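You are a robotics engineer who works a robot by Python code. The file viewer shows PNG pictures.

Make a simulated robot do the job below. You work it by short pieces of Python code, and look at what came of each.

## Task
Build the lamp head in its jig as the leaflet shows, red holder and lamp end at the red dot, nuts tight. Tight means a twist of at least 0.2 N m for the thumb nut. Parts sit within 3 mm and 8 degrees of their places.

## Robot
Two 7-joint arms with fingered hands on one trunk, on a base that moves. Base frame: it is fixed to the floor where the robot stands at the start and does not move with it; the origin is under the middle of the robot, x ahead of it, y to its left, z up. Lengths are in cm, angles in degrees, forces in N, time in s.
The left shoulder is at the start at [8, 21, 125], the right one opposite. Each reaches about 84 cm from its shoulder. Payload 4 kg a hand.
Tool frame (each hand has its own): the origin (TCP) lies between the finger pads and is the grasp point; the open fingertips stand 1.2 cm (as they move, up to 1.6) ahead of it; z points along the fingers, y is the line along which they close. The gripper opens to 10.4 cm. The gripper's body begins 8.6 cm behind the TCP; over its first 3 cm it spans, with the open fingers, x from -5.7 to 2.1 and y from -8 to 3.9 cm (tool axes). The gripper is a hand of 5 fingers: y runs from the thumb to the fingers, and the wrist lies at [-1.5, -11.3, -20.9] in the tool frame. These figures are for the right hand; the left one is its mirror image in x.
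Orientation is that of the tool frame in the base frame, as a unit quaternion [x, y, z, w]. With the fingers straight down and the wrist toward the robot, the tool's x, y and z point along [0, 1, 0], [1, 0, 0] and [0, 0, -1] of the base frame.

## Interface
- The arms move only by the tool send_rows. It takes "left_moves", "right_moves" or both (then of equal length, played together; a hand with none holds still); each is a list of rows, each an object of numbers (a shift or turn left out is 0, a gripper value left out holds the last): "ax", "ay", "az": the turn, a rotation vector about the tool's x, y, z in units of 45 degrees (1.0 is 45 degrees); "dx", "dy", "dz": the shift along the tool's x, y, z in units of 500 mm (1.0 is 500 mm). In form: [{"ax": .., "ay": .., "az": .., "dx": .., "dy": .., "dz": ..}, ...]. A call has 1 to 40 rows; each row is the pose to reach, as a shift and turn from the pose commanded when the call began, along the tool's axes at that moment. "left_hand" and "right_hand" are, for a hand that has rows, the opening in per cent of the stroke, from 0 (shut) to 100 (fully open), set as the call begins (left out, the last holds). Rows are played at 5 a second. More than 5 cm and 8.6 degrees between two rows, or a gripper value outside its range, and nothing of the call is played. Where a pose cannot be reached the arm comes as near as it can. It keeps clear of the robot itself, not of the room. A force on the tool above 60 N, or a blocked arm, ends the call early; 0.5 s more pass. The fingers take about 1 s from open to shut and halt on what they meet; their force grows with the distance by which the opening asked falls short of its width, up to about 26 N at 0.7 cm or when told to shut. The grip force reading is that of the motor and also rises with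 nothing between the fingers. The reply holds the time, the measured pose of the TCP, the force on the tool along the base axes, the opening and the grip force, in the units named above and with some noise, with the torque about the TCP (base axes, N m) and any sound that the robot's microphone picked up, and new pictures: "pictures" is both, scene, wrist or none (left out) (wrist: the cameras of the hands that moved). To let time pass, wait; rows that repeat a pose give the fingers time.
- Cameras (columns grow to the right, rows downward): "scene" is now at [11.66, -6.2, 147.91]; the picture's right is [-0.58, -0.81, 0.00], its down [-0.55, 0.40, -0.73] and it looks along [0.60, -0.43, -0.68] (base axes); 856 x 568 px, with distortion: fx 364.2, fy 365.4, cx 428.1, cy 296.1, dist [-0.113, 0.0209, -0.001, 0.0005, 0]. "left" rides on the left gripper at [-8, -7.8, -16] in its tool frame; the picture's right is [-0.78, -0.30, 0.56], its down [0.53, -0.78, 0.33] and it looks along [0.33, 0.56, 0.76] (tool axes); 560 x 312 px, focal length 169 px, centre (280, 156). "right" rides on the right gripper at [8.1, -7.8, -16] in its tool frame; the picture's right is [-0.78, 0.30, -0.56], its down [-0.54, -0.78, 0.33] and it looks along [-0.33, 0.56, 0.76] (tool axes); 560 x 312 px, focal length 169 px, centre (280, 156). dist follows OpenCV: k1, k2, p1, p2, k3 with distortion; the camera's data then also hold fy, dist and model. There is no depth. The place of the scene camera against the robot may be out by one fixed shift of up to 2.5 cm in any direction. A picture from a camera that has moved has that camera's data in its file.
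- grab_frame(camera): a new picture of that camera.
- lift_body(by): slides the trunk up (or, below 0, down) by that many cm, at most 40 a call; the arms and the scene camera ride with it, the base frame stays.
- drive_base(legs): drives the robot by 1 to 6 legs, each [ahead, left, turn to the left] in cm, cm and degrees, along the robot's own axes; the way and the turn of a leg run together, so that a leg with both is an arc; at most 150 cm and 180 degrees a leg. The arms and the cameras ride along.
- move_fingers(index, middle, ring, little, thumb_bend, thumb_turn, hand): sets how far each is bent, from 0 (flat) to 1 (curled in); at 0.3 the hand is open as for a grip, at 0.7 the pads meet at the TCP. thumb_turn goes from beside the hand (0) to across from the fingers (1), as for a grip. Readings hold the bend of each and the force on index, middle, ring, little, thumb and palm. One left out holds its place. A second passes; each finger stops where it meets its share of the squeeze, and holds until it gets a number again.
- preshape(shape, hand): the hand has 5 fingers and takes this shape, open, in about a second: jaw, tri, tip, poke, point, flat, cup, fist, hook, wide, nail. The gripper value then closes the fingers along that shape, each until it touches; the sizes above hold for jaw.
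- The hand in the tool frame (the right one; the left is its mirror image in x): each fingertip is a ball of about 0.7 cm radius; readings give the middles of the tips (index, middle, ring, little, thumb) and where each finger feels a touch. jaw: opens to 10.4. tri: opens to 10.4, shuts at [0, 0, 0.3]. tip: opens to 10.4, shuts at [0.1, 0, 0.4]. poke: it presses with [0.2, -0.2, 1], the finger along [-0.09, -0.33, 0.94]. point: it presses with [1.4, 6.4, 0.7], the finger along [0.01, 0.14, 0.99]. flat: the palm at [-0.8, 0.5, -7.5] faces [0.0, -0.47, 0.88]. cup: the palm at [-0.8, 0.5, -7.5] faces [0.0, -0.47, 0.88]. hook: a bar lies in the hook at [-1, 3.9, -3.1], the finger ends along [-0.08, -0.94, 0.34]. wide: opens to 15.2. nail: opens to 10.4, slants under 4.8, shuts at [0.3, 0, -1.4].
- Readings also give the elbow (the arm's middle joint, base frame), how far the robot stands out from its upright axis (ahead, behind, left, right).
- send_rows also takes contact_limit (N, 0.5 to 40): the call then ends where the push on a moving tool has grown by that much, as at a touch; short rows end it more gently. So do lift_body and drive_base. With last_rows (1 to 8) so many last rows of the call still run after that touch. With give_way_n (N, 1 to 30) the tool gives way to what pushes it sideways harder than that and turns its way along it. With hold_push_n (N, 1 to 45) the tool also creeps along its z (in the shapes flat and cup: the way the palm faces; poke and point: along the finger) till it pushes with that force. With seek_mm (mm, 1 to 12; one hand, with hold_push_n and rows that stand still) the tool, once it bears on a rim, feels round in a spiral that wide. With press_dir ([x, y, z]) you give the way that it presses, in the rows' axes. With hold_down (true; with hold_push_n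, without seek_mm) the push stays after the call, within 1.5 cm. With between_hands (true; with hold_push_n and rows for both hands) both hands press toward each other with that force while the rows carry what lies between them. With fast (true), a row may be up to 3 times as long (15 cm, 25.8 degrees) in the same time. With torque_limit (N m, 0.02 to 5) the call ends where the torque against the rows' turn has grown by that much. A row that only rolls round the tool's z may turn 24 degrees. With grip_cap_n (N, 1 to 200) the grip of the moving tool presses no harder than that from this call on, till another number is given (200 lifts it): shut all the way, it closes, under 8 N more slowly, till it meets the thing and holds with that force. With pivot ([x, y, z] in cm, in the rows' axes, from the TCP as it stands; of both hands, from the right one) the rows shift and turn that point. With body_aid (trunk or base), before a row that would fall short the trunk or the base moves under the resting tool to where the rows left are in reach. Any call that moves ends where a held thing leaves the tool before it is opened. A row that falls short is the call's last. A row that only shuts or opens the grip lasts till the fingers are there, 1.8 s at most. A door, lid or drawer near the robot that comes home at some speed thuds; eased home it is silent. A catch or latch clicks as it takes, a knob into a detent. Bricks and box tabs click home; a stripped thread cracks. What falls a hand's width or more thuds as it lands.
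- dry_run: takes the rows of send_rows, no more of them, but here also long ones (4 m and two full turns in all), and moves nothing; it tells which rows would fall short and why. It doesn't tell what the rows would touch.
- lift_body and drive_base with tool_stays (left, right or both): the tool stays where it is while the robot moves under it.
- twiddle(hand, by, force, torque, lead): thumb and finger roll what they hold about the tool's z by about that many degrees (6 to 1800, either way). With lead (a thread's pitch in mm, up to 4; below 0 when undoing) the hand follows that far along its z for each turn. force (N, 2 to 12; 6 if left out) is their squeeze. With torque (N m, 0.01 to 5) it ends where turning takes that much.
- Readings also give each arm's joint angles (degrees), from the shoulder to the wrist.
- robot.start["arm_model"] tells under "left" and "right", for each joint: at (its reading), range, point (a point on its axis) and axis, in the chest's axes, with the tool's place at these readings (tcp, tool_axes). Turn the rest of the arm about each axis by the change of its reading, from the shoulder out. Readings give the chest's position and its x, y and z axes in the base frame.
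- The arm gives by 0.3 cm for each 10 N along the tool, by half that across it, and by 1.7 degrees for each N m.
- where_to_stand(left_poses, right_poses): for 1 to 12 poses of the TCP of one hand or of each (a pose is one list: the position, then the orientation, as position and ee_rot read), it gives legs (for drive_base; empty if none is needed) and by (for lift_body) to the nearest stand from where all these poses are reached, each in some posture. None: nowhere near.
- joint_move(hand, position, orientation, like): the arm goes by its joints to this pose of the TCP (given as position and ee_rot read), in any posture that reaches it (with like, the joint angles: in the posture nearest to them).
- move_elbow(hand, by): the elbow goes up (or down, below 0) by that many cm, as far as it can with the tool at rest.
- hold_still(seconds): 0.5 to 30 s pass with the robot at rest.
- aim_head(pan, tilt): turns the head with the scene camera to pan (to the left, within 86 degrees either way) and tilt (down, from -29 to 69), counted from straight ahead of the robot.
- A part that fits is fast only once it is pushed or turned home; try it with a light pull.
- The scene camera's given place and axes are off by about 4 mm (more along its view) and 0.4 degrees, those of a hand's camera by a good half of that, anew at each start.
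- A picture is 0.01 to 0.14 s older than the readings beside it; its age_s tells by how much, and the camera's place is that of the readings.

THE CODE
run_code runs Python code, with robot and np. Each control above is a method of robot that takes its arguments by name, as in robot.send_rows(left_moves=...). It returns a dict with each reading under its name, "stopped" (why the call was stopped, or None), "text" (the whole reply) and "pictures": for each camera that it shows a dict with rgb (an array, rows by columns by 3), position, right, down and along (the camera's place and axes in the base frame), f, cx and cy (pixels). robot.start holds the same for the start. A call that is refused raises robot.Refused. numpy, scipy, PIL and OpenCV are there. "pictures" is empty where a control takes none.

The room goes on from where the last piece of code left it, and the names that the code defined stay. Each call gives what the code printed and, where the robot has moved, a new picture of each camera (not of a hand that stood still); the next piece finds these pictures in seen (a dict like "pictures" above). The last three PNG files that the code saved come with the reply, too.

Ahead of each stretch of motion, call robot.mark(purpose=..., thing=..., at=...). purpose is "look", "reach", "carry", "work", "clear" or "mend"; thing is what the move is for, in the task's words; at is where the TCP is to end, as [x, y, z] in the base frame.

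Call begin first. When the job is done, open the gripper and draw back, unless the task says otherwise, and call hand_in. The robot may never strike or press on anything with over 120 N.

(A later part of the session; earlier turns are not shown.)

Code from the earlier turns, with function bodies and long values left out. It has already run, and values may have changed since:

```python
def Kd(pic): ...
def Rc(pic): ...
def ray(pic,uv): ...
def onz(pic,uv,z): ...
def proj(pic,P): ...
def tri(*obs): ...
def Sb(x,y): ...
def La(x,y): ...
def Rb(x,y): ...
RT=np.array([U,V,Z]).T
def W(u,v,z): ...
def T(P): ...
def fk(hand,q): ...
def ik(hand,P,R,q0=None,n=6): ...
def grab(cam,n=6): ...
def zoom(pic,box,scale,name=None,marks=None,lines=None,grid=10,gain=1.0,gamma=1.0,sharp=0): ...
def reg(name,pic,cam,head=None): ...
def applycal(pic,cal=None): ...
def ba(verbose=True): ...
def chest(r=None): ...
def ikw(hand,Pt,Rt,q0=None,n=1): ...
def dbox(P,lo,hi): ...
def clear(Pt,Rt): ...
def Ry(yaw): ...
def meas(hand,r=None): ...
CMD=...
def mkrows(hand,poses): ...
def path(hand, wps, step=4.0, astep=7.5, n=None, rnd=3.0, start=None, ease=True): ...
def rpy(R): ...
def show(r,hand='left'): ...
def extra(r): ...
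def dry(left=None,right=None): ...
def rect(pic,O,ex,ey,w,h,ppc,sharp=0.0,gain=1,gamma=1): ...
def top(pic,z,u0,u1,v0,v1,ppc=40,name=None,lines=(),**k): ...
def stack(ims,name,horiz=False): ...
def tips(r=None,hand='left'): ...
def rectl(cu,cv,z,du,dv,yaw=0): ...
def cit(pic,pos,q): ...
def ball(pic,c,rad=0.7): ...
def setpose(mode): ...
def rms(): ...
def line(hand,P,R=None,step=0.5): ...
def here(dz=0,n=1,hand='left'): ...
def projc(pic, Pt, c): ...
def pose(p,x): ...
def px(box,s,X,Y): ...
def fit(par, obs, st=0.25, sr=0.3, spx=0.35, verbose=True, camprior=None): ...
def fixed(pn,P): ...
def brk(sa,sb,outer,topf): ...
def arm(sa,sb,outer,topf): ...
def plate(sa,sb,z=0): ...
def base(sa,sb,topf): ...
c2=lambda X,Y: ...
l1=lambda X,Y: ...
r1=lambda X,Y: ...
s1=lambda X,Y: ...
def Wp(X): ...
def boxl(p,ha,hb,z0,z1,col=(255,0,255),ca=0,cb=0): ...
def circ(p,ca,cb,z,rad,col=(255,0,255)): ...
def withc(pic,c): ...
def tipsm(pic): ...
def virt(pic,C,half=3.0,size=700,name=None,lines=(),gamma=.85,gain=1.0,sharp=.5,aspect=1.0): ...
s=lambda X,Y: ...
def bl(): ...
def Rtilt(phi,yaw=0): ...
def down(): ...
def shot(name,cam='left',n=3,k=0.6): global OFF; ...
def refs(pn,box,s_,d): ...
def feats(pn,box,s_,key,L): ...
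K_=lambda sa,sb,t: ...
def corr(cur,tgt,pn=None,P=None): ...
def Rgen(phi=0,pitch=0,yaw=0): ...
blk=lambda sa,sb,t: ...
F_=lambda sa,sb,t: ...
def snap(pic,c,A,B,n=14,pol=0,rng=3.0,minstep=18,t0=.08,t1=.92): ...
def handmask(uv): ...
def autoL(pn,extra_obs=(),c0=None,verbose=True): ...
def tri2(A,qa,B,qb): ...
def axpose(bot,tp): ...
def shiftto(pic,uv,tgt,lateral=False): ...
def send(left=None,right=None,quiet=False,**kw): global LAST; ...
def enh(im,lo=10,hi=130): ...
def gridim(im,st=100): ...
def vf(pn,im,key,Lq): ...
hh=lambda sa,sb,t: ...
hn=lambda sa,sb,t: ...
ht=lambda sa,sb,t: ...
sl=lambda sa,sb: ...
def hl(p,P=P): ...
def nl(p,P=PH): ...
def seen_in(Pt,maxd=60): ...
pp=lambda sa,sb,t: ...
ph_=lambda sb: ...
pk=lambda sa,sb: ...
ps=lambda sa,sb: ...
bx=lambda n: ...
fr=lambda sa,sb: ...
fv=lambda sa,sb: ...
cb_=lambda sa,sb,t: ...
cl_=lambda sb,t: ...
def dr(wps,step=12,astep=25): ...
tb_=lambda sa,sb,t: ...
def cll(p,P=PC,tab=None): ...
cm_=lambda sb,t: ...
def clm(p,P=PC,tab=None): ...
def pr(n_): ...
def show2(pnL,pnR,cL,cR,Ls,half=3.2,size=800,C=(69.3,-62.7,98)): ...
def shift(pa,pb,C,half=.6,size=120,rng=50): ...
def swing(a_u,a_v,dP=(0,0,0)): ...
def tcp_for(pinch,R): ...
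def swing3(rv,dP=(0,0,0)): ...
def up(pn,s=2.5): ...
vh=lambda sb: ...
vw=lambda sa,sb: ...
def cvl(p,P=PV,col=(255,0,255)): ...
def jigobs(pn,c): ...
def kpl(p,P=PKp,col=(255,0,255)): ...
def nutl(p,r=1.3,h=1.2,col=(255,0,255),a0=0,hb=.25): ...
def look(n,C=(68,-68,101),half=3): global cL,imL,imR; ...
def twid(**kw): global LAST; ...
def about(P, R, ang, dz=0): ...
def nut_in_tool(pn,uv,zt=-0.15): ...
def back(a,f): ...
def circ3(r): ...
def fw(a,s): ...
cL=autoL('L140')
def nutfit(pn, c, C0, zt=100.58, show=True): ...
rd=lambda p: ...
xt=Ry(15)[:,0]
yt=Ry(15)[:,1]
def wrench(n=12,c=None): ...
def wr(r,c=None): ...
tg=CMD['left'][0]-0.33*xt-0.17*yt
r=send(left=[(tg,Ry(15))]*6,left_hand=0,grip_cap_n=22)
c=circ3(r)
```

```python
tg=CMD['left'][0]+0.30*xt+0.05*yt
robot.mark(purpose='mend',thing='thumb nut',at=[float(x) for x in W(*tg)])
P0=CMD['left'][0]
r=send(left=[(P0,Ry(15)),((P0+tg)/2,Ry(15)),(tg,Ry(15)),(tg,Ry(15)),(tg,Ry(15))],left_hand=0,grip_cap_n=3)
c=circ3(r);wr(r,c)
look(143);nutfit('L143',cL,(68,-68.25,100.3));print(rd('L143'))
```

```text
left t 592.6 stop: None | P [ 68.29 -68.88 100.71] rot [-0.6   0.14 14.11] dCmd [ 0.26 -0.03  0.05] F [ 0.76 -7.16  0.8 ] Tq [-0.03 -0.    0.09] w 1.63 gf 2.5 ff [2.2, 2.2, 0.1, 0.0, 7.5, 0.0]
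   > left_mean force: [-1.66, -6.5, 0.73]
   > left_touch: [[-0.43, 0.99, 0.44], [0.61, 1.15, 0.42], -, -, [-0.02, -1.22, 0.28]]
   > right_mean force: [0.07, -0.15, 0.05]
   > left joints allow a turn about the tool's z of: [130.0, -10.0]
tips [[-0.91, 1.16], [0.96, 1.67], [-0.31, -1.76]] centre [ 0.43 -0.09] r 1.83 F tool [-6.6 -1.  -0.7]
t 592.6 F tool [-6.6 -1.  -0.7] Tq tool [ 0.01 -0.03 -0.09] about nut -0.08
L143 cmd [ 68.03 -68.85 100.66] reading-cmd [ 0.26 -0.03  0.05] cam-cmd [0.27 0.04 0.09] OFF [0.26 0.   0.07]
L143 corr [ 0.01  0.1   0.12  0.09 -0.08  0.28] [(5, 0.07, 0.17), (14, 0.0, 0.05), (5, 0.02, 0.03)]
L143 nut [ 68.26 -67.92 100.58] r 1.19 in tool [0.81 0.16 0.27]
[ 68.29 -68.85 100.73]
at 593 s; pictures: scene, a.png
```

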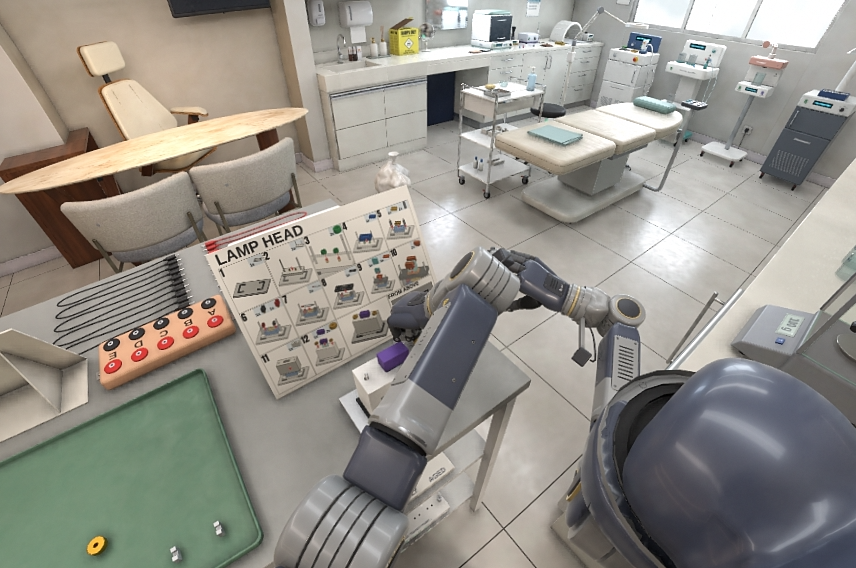

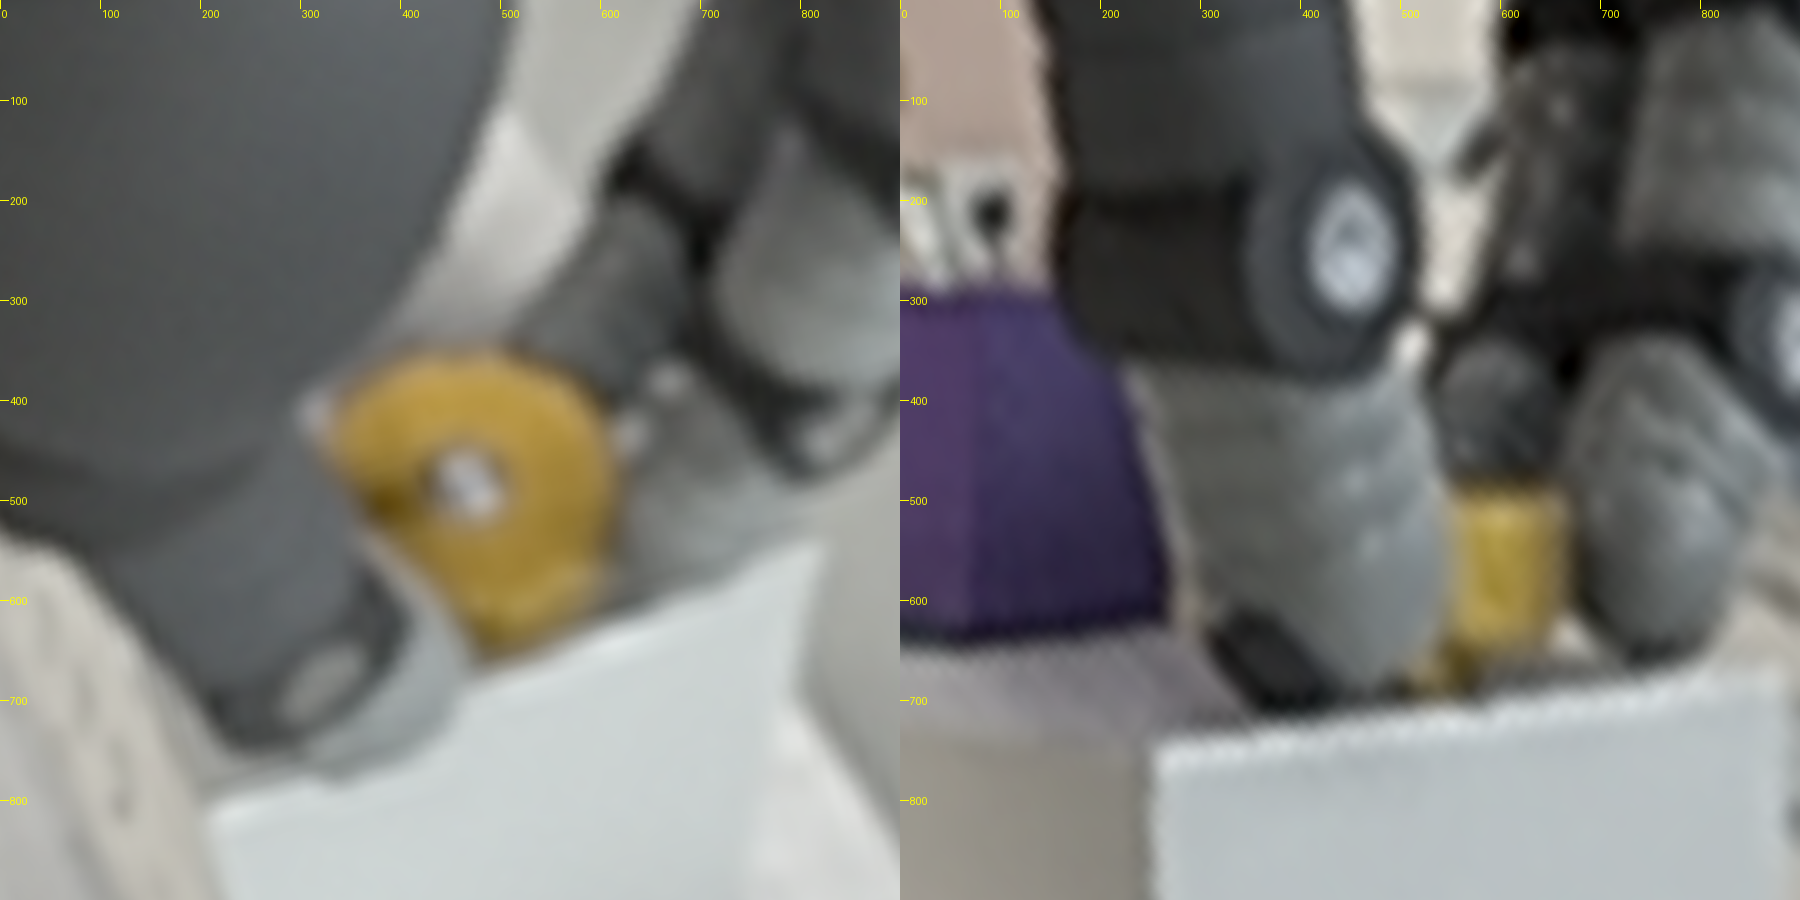

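```python
tg=CMD['left'][0]+0.05*xt
robot.mark(purpose='mend',thing='thumb nut',at=[float(x) for x in W(*tg)])
r=send(left=[(CMD['left'][0],Ry(15)),(tg,Ry(15)),(tg,Ry(15))],left_hand=31)
wr(r);print(r['left_fingertips'])
look(144);nutfit('L144',cL,(68,-68.25,100.3));print(rd('L144'))
```

```text
left t 595.4 stop: None | P [ 68.26 -68.45 100.75] rot [-0.51  0.08 14.11] dCmd [0.24 0.36 0.09] F [0.15 0.48 1.  ] Tq [-0.05  0.01 -0.02] w 3.04 gf 0.2 ff [0.0, 0.2, 0.0, 0.0, 0.1, 0.0]
   > left joints allow a turn about the tool's z of: [130.0, -10.0]
t 595.4 F tool [ 0.4  0.3 -1. ] Tq tool [ 0.03 -0.04  0.02] about nut 0.02
[[-0.85, 2.32, 0.37], [0.98, 2.27, 0.41], [2.5, -0.86, -5.56], [3.71, -0.79, -6.16], [-0.07, -2.44, 0.27]]
L144 cmd [ 68.02 -68.8  100.66] reading-cmd [0.24 0.36 0.09] cam-cmd [0.28 0.26 0.2 ] OFF [0.26 0.31 0.14]
L144 corr [ 0.05  0.19 -0.02  0.07 -0.06  0.27] [(6, 0.29, 0.34), (14, -0.01, 0.02), (5, -0.07, 0.08)]
L144 nut [ 68.16 -68.02 100.58] r 1.17 in tool [ 0.32 -0.1   0.2 ]
[ 68.28 -68.5  100.8 ]
at 595 s; pictures: scene, left, a.png
```

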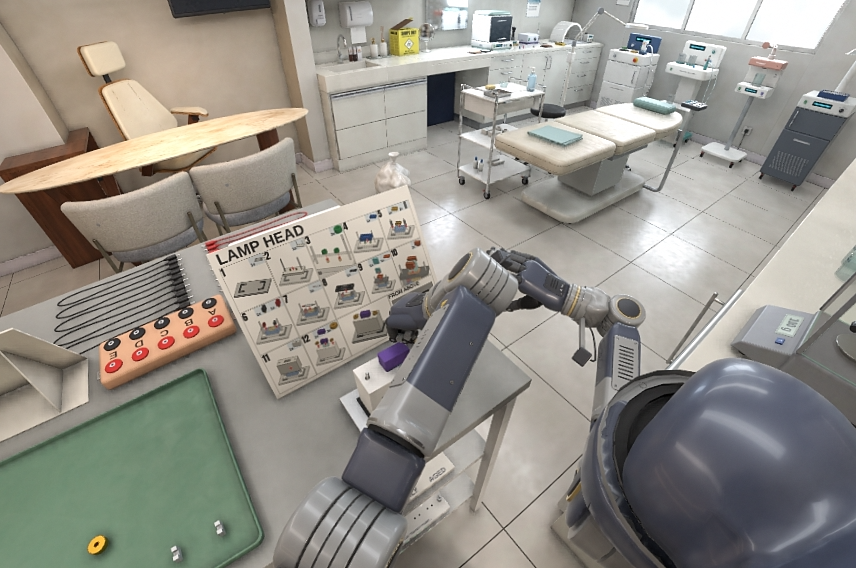

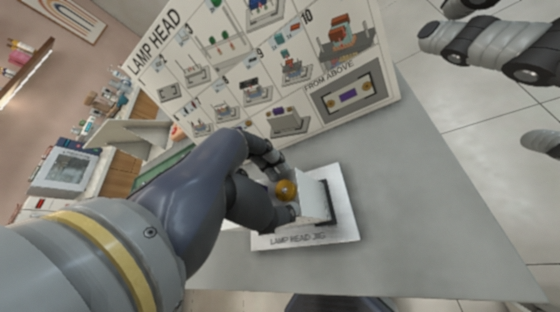

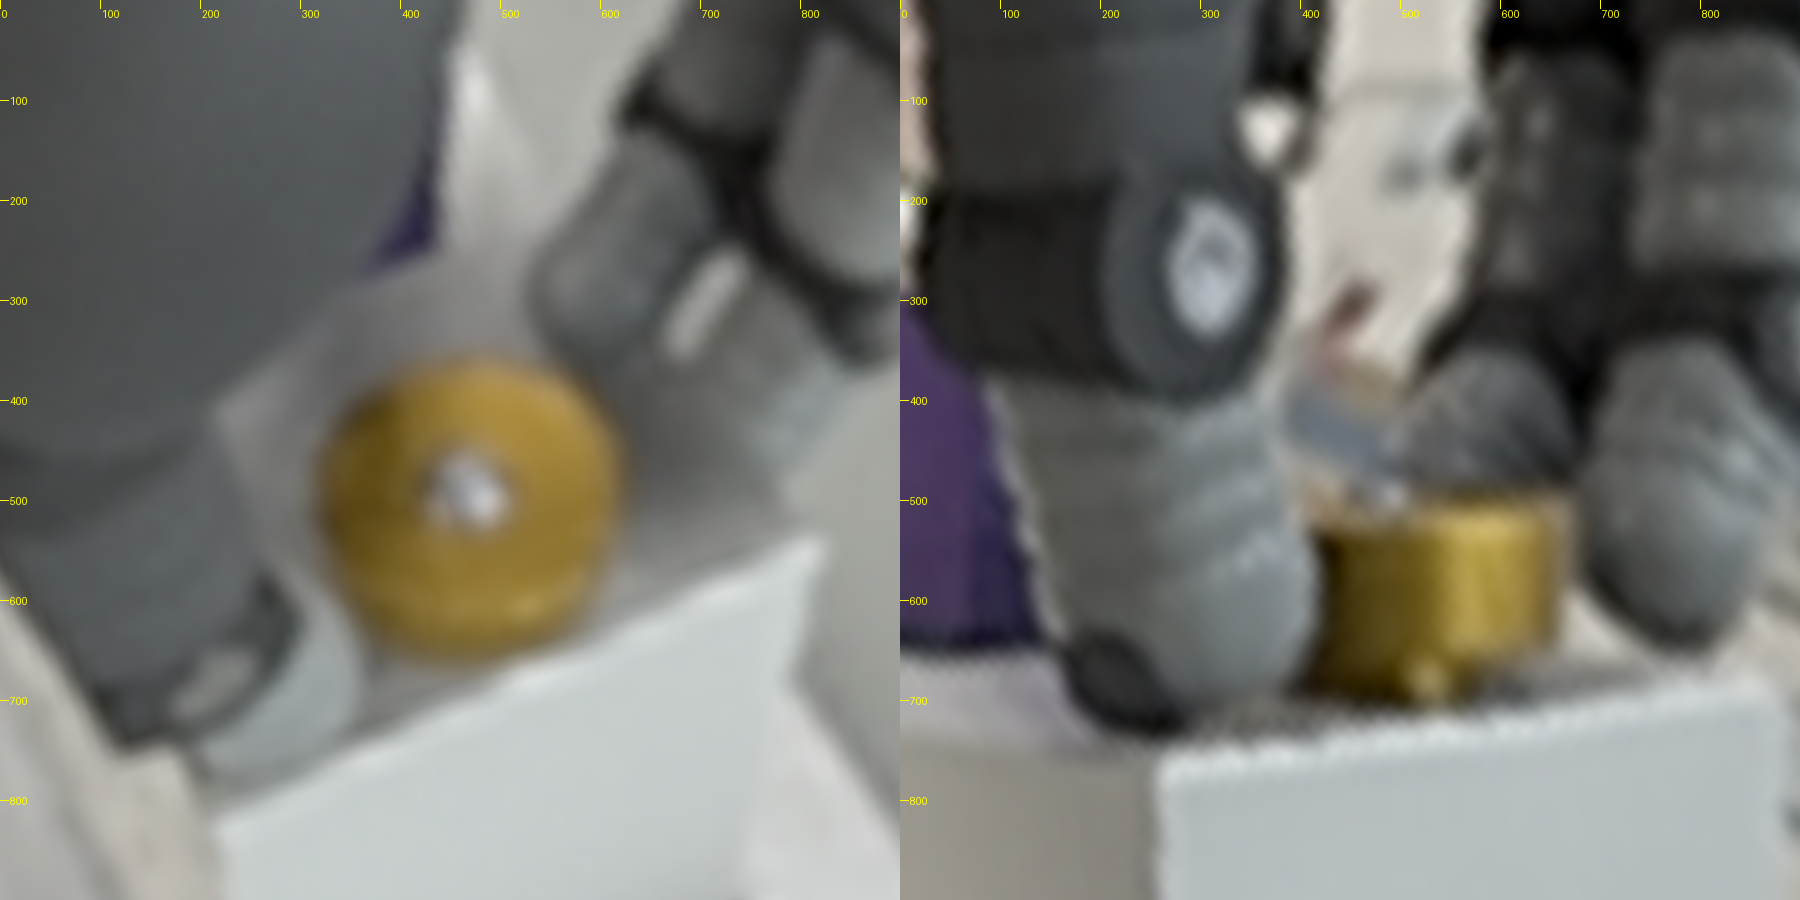

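```python
tg=CMD['left'][0]+0.30*xt-0.12*yt+[0,0,-0.05]
robot.mark(purpose='mend',thing='thumb nut',at=[float(x) for x in W(*tg)])
r=send(left=[(tg,Ry(15))],grip_cap_n=20,quiet=True)
r=LAST=robot.move_fingers(hand='left',index=0.72,thumb_bend=0.72);show(r);extra(r)
wr(r);print(r['left_fingertips'],r['left_bend'])
look(145);nutfit('L145',cL,(68,-68.25,100.3));print(rd('L145'))
```

```text
left t 597.2 stop: None | P [ 68.03 -68.26 100.81] rot [-0.57 -0.02 14.11] dCmd [0.21 0.28 0.2 ] F [-0.9  -0.75  4.  ] Tq [-0.01 -0.05  0.  ] w 1.98 gf 5.3 ff [5.3, 0.0, 0.0, 0.1, 5.2, 0.0]
   > left_mean force: [-1.27, 0.31, 2.78]
   > left_touch: [[-0.52, 1.25, 0.64], -, -, -, [-0.03, -1.17, 0.48]]
   > right_mean force: [0.12, -0.01, -0.15]
t 597.2 F tool [ 0.2 -1.3 -2.8] Tq tool [-0.04 -0.03  0.  ] about nut 0.0
[[-0.73, 1.68, 0.6], [0.98, 2.27, 0.41], [2.5, -0.86, -5.56], [3.71, -0.79, -6.16], [0.07, -1.7, 0.52]] [0.6, 0.58, 0.95, 0.96, 0.67, 1.0]
L145 cmd [ 67.82 -68.54 100.61] reading-cmd [0.21 0.28 0.2 ] cam-cmd [0.26 0.22 0.29] OFF [0.23 0.25 0.24]
L145 corr [ 0.02  0.12  0.15  0.13 -0.09  0.15] [(4, 0.04, 0.05), (14, -0.01, 0.01), (5, 0.1, 0.1)]
L145 nut [ 68.22 -67.96 100.58] r 1.2 in tool [0.17 0.19 0.42]
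[ 68.06 -68.29 100.85]
at 597 s; pictures: scene, left, a.png
```

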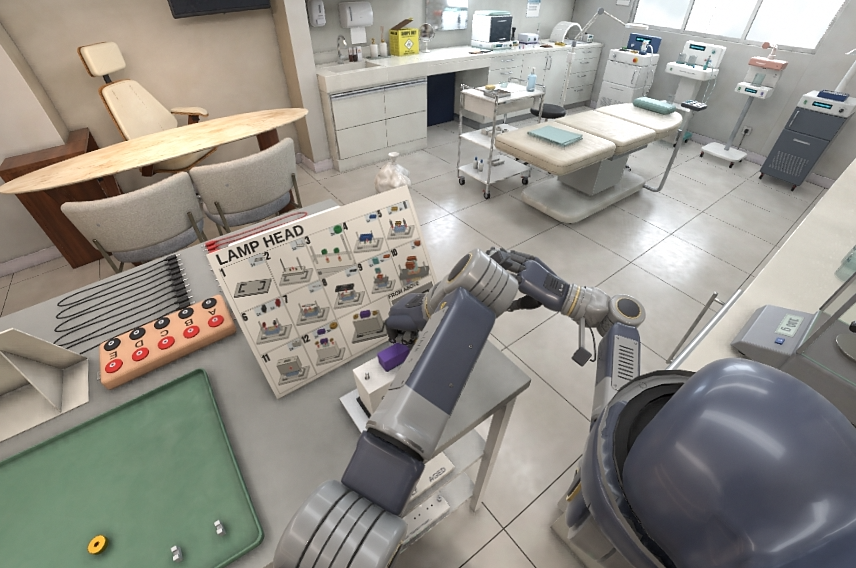

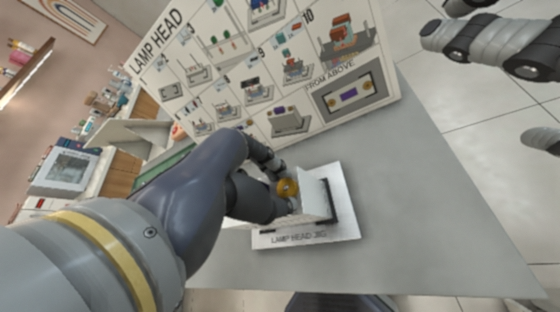

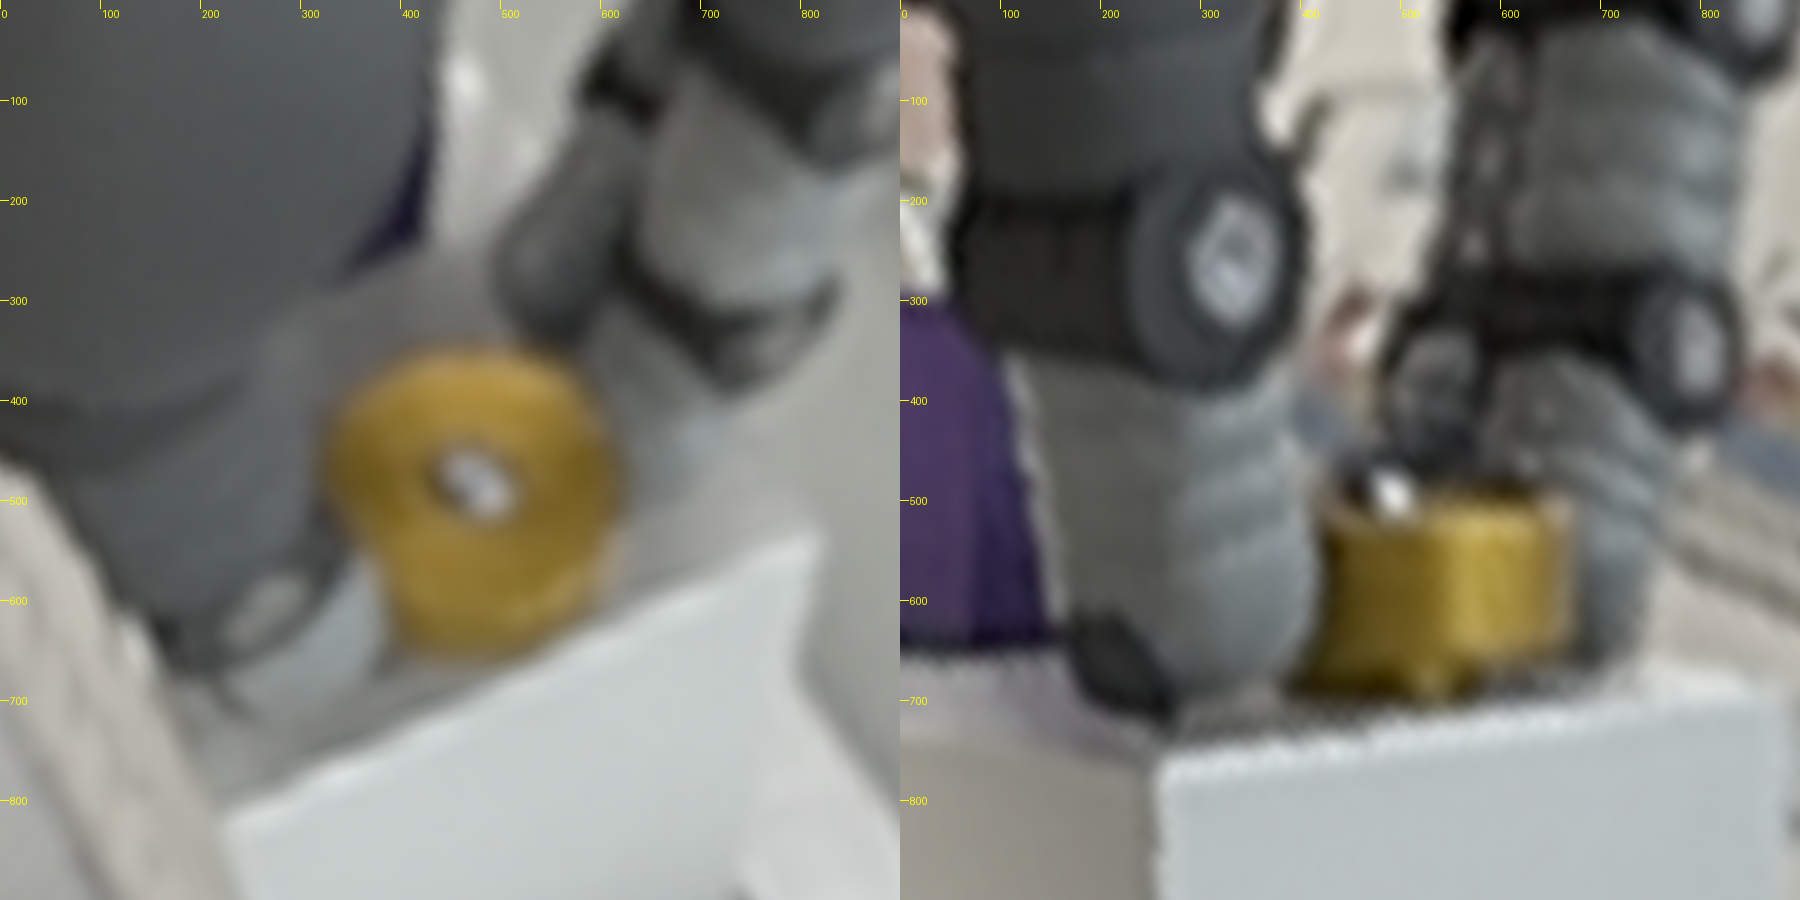

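```python
robot.mark(purpose='work',thing='thumb nut',at=[float(x) for x in W(*CMD['left'][0])])
r=send(left=here(0.08,1),grip_cap_n=200);print(r['left_fingertips'],r['left_bend'])
r=LAST=robot.move_fingers(hand='left',index=0.85,thumb_bend=0.85);show(r);extra(r)
wr(r);print(r['left_fingertips'],r['left_bend'])
look(146);nutfit('L146',cL,(68,-68.25,100.3));print(rd('L146'))
```

```text
left t 597.7 stop: None | P [ 68.03 -68.24 100.82] rot [-0.57 -0.02 14.11] dCmd [0.2  0.3  0.13] F [-0.26 -1.05  2.2 ] Tq [-0.03 -0.03  0.  ] w 1.98 gf 5.1 ff [4.7, 0.0, 0.1, 0.0, 5.1, 0.0]
   > left_touch: [[-0.53, 1.18, 0.71], -, -, -, [-0.08, -1.19, 0.36]]
   > left joints allow a turn about the tool's z of: [130.0, -10.0]
[[-0.73, 1.68, 0.6], [0.98, 2.27, 0.41], [2.5, -0.86, -5.56], [3.71, -0.79, -6.16], [0.07, -1.7, 0.52]] [0.6, 0.58, 0.95, 0.96, 0.66, 1.0]
left t 598.6 stop: None | P [ 68.08 -68.1  100.72] rot [-0.57 -0.02 14.11] dCmd [0.26 0.45 0.03] F [-2.76  0.29  3.  ] Tq [-0.02 -0.06  0.04] w 1.82 gf 13.1 ff [12.0, 0.1, 0.0, 0.0, 14.1, 0.1]
   > left_mean force: [-2.4, -0.05, 2.16]
   > left_touch: [[-0.73, 1.39, 0.7], -, -, -, [-0.16, -0.91, 0.44]]
   > right_mean force: [0.07, 0.1, -0.09]
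t 598.6 F tool [-0.3 -2.4 -2.2] Tq tool [-0.05 -0.04 -0.04] about nut -0.039
[[-0.79, 1.83, 0.65], [0.98, 2.27, 0.41], [2.5, -0.86, -5.56], [3.71, -0.79, -6.16], [-0.02, -1.36, 0.41]] [0.59, 0.58, 0.95, 0.96, 0.67, 1.0]
L146 cmd [ 67.82 -68.54 100.69] reading-cmd [0.26 0.45 0.03] cam-cmd [0.08 0.26 0.24] OFF [0.17 0.35 0.13]
L146 corr [ 0.02  0.08  0.15  0.11 -0.09  0.15] [(4, 0.04, 0.05), (14, 0.01, 0.01), (5, 0.0, 0.1)]
L146 nut [ 68.39 -67.91 100.58] r 1.21 in tool [0.1  0.43 0.39]
[ 67.99 -68.19 100.82]
at 599 s; pictures: scene, a.png
```

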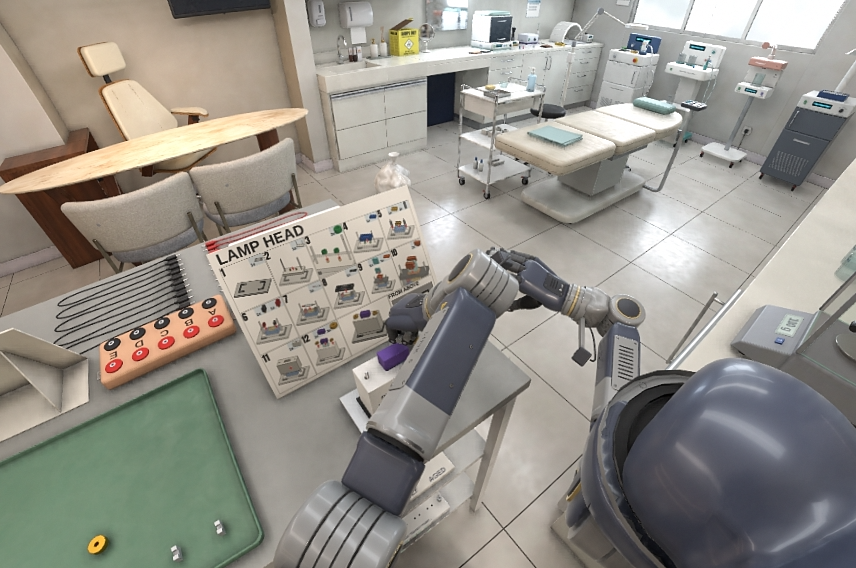

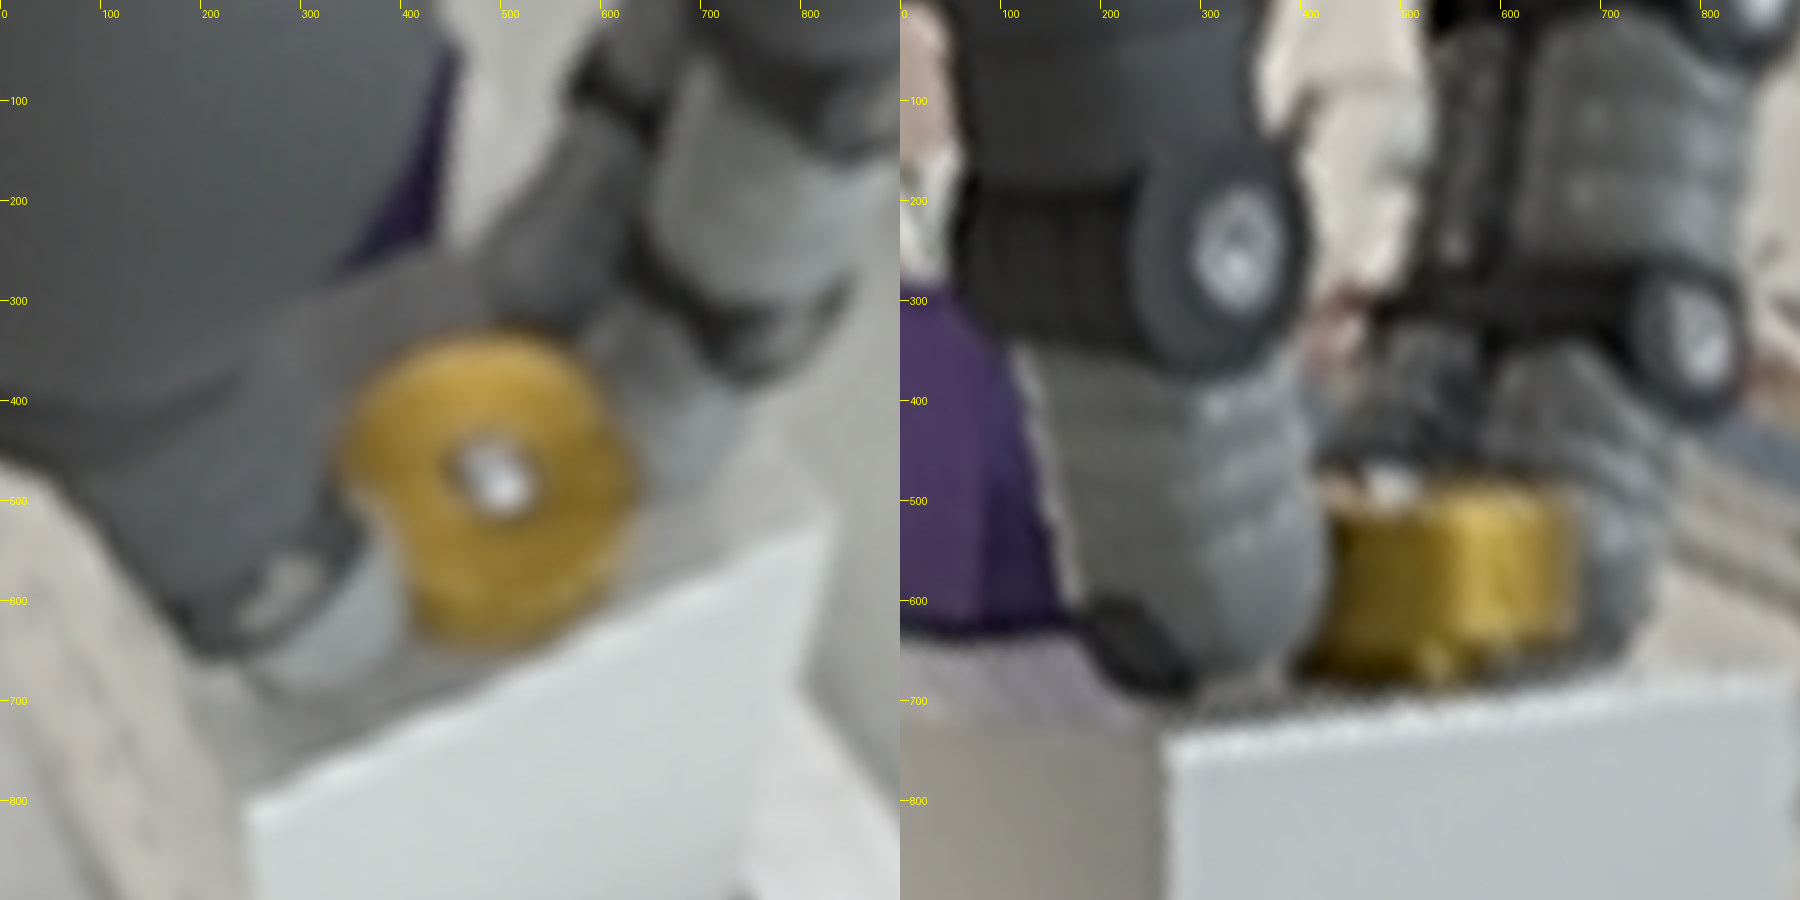

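```python
AX=np.array([-0.45,0.45,0]);P0,R0c=CMD['left'];P0=P0-0.27*yt
robot.mark(purpose='work',thing='thumb nut',at=[float(x) for x in W(*P0)])
rows=[(P0,R0c)]+[about(P0,R0c,a) for a in np.arange(1,7)*2.5]
r=send(left=rows,torque_limit=0.3)
t=np.array(r['left_fingertips']);c=(t[0,:2]+t[4,:2])/2;wr(r,c);print(r['left_fingertips'],c)
look(147);nutfit('L147',cL,(68,-68.25,100.3));print(rd('L147'))
```

```text
left t 600.3 stop: None | P [ 67.93 -67.98 100.79] rot [-0.2  -0.28 -0.41] dCmd [0.27 0.5  0.1 ] F [-1.61  1.23  2.3 ] Tq [0.01 0.   0.15] w 1.82 gf 14.1 ff [12.7, 0.0, 0.0, 0.0, 14.4, 0.1]
   > left_touch: [[-0.84, 1.51, 0.7], -, -, -, [-0.35, -0.83, 0.42]]
   > left joints allow a turn about the tool's z of: [120.0, -30.0]
t 600.3 F tool [ 1.2 -1.6 -2.3] Tq tool [ 0.    0.01 -0.15] about nut -0.156
[[-0.75, 1.92, 0.54], [0.98, 2.27, 0.41], [2.5, -0.86, -5.56], [3.71, -0.79, -6.16], [-0.44, -1.4, 0.52]] [-0.59  0.26]
L147 cmd [ 67.66 -68.48 100.69] reading-cmd [0.27 0.5  0.1 ] cam-cmd [0.24 0.45 0.09] OFF [0.25 0.47 0.09]
L147 corr [-0.03  0.07  0.18  0.12 -0.06  0.31] [(3, 0.03, 0.03), (14, 0.0, 0.01), (11, 0.0, 0.09), (2, 0.05, 0.05)]
L147 nut [ 68.28 -68.   100.58] r 1.2 in tool [-0.06  0.39  0.39]
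[ 67.92 -68.01 100.78]
at 600 s; pictures: scene, left, a.png
```

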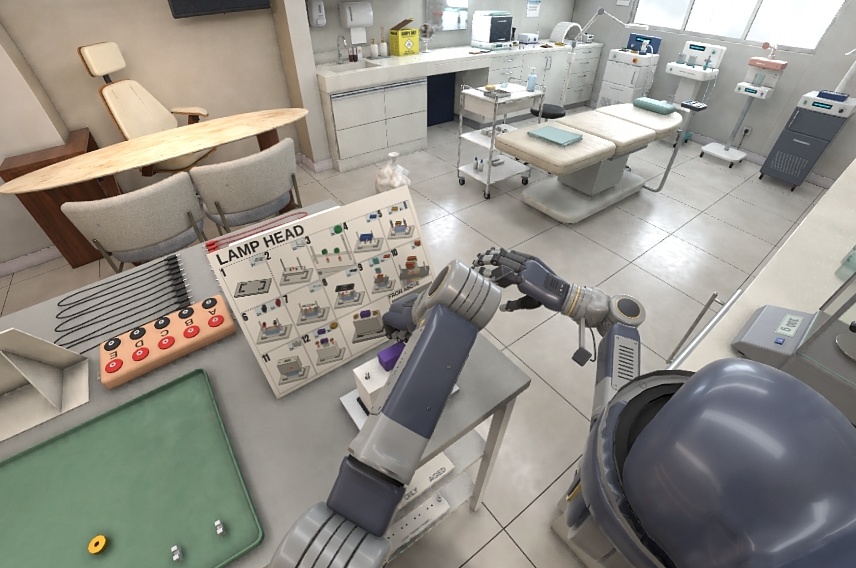

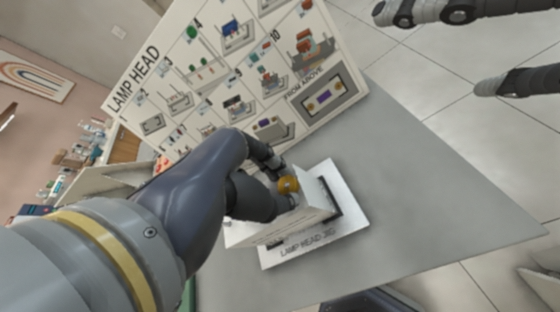

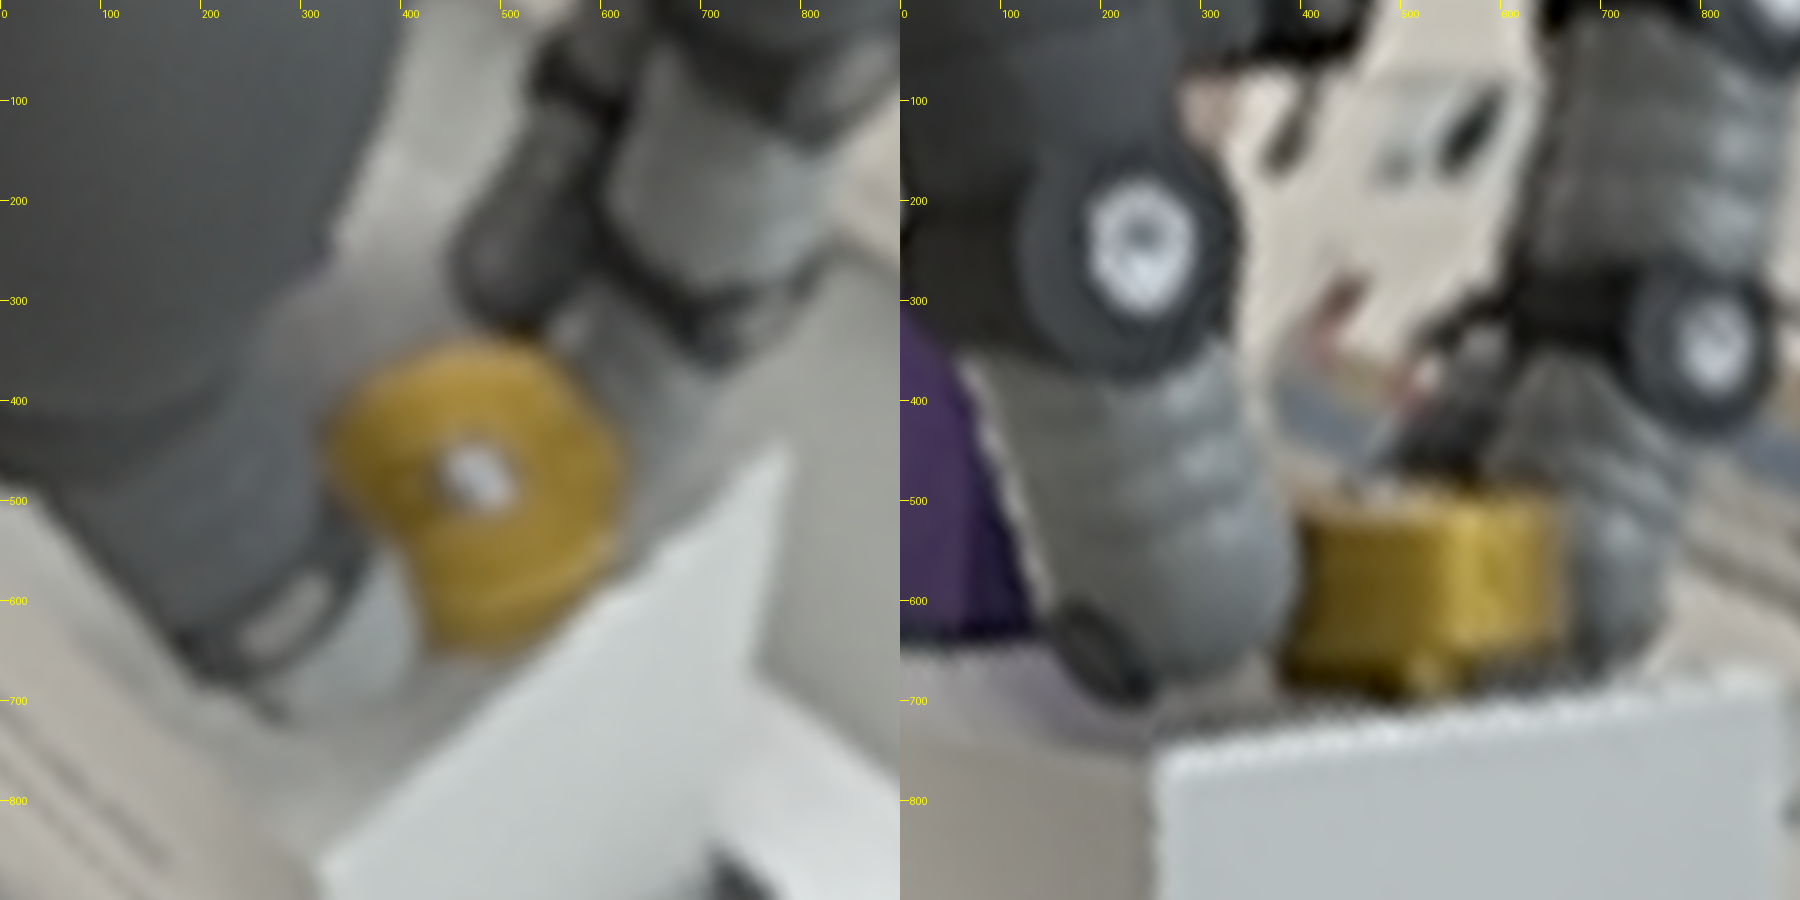

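```python
AX=np.array([-0.6,1.0,0]);P0,R0c=CMD['left'];P0=P0-0.08*R0c[:,1]
robot.mark(purpose='work',thing='thumb nut',at=[float(x) for x in W(*P0)])
rows=[about(P0,R0c,a) for a in np.arange(1,7)*2.5]
r=send(left=rows,torque_limit=0.2)
t=np.array(r['left_fingertips']);c=(t[0,:2]+t[4,:2])/2;wr(r,c);print(r['left_fingertips'],c)
look(148);nutfit('L148',cL,(68,-68.25,100.3));print(rd('L148'))
```

```text
left t 601.7 stop: None | P [ 68.09 -67.82 100.85] rot [ -0.26  -0.38 -15.27] dCmd [0.31 0.42 0.16] F [-0.5  -0.39  2.  ] Tq [-0.02 -0.06  0.2 ] w 1.86 gf 14.9 ff [15.6, 0.0, 0.1, 0.1, 15.5, 0.0]
   > left_touch: [[-0.86, 1.62, 0.68], -, -, -, [-0.69, -0.82, 0.46]]
   > left joints allow a turn about the tool's z of: [100.0, -40.0]
t 601.7 F tool [-0.5 -0.4 -2. ] Tq tool [-0.07 -0.   -0.2 ] about nut -0.204
[[-0.69, 1.96, 0.61], [0.98, 2.27, 0.41], [2.5, -0.86, -5.56], [3.71, -0.79, -6.16], [-0.73, -1.41, 0.41]] [-0.71  0.28]
L148 cmd [ 67.77 -68.24 100.69] reading-cmd [0.31 0.42 0.16] cam-cmd [0.21 0.32 0.21] OFF [0.26 0.37 0.19]
L148 corr [-0.09  0.09  0.09  0.14  0.    0.22] [(3, -0.0, 0.0), (14, 0.01, 0.01), (14, -0.02, 0.1), (5, -0.01, 0.01)]
L148 nut [ 68.26 -68.13 100.58] r 1.16 in tool [-0.25  0.4   0.39]
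[ 68.03 -67.87 100.88]
at 602 s; pictures: scene, left, a.png
```

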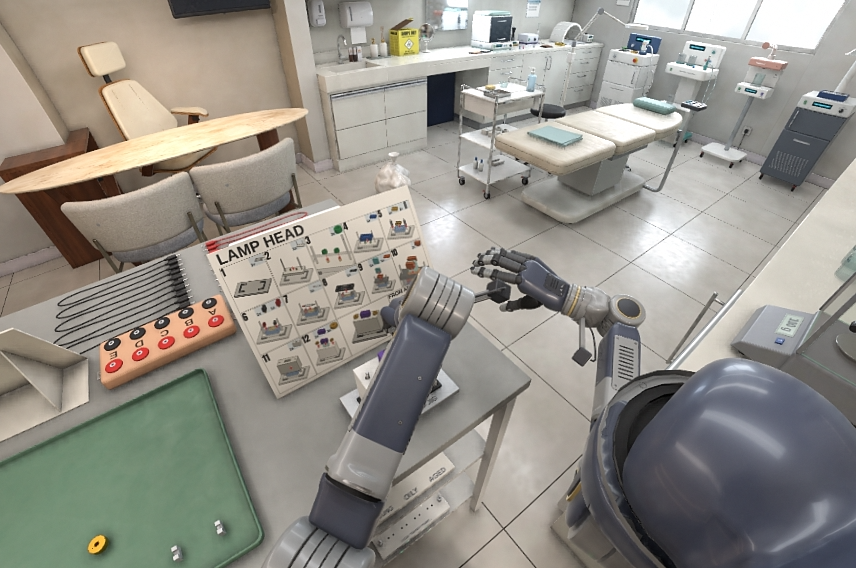

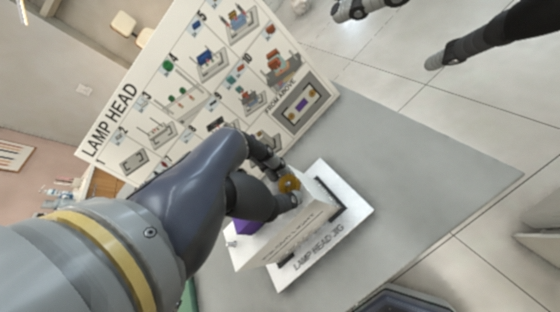

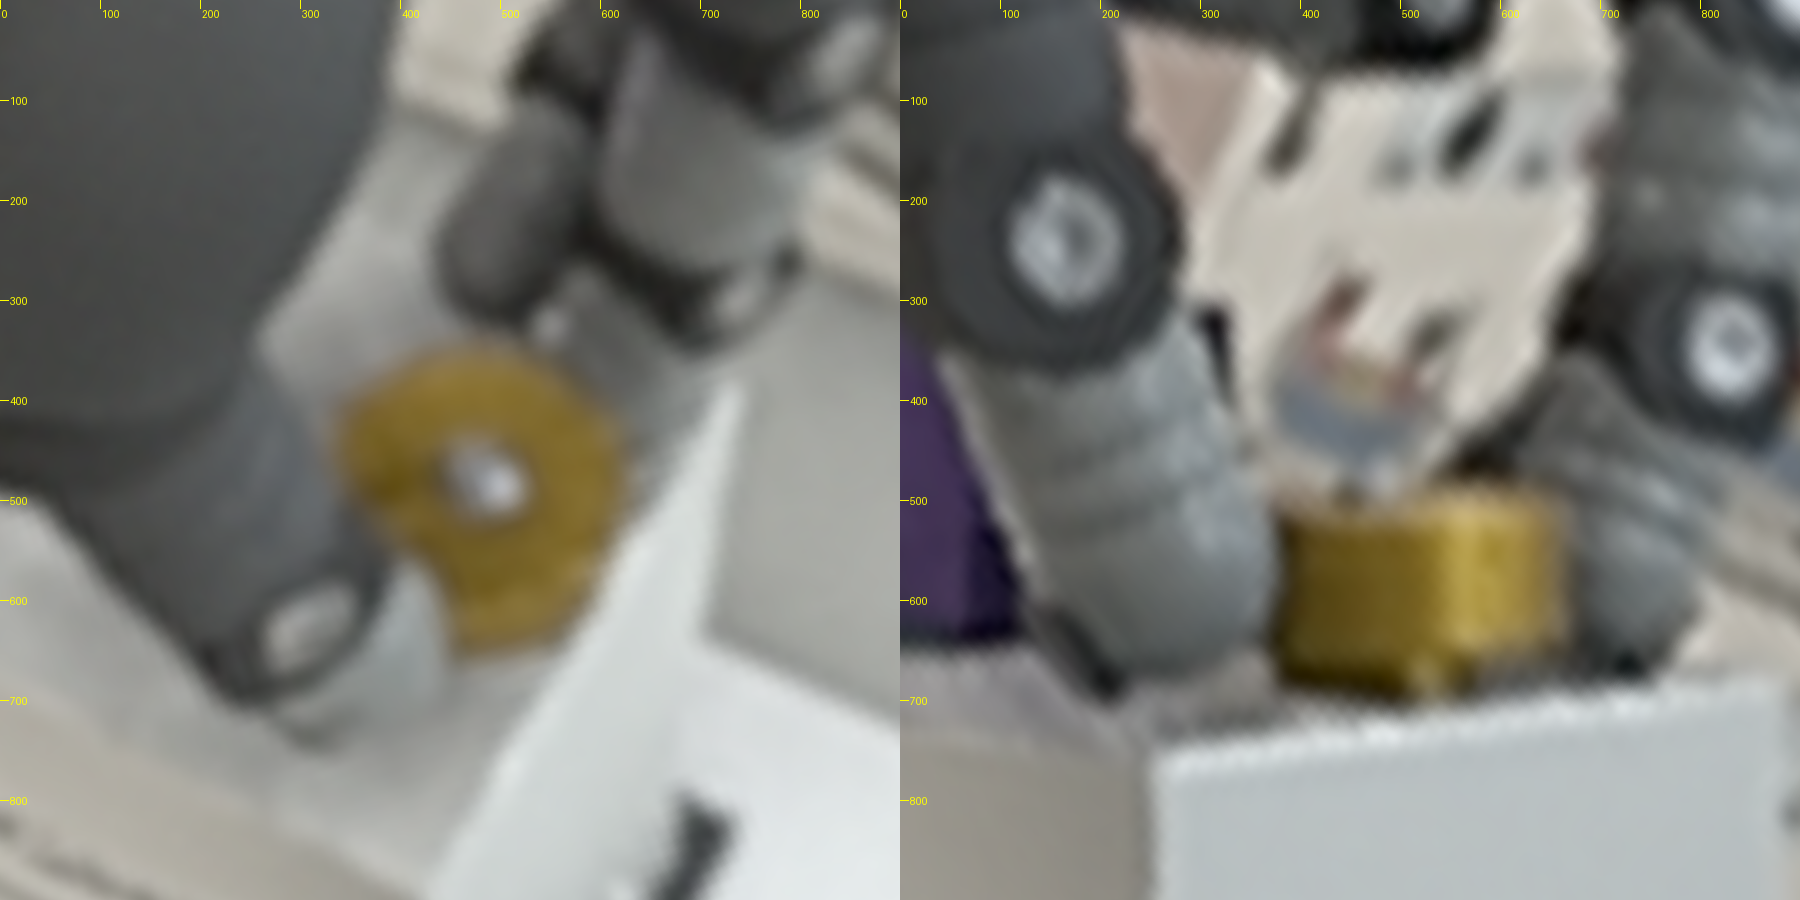

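```python
AX=np.array([-0.78,0.95,0]);P0,R0c=CMD['left']
robot.mark(purpose='work',thing='thumb nut',at=[float(x) for x in W(*P0)])
rows=[about(P0,R0c,a) for a in np.arange(1,8)*2.8]
r=send(left=rows,torque_limit=0.17)
t=np.array(r['left_fingertips']);c=(t[0,:2]+t[4,:2])/2;wr(r,c);print(r['left_fingertips'],c)
for i in range(2):
    r=LAST=robot.hold_still(seconds=0.5);wr(r,c);print(r['left_fingertips'][0],r['left_fingertips'][4],r['left_finger forces'])
look(149);nutfit('L149',cL,(68,-68.25,100.3));print(rd('L149'))
```

```text
left t 603.5 stop: None | P [ 68.23 -67.93 100.88] rot [ -0.53  -0.34 -35.28] dCmd [0.08 0.13 0.19] F [-3.45 -5.8   3.  ] Tq [-0.02  0.02  0.05] w 1.61 gf 13.7 ff [12.4, 0.0, 0.0, 0.0, 15.4, 0.0]
   > left_touch: [[-0.7, 1.61, 0.65], -, -, -, [-0.69, -0.74, 0.37]]
   > left joints allow a turn about the tool's z of: [80.0, -60.0]
t 603.5 F tool [-6.7  0.6 -2.9] Tq tool [ 0.   -0.02 -0.05] about nut -0.074
[[-0.83, 1.99, 0.57], [0.98, 2.27, 0.41], [2.5, -0.86, -5.56], [3.71, -0.79, -6.16], [-1.02, -1.13, 0.37]] [-0.93  0.43]
t 604.0 F tool [-6.2  0.2 -2.5] Tq tool [ 0.01 -0.03 -0.11] about nut -0.135
[-0.83, 1.99, 0.57] [-1.02, -1.13, 0.37] [12.4, 0.0, 0.0, 0.0, 15.7, 0.1]
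t 604.5 F tool [-6.3 -0.  -2.6] Tq tool [-0.03 -0.03 -0.1 ] about nut -0.127
[-0.83, 1.99, 0.57] [-1.02, -1.13, 0.37] [12.3, 0.0, 0.0, 0.0, 15.7, 0.0]
L149 cmd [ 68.15 -68.06 100.69] reading-cmd [0.08 0.12 0.18] cam-cmd [-0.03 -0.    0.21] OFF [0.02 0.06 0.19]
L149 corr [-0.15  0.1   0.13  0.09 -0.06  0.03] [(3, 0.06, 0.06), (14, 0.0, 0.01), (13, 0.06, 0.11), (3, 0.0, 0.01)]
L149 nut [ 68.77 -68.24 100.58] r 1.06 in tool [0.15 0.81 0.44]
[ 68.17 -68.   100.88]
at 604 s; pictures: scene, left, a.png
```

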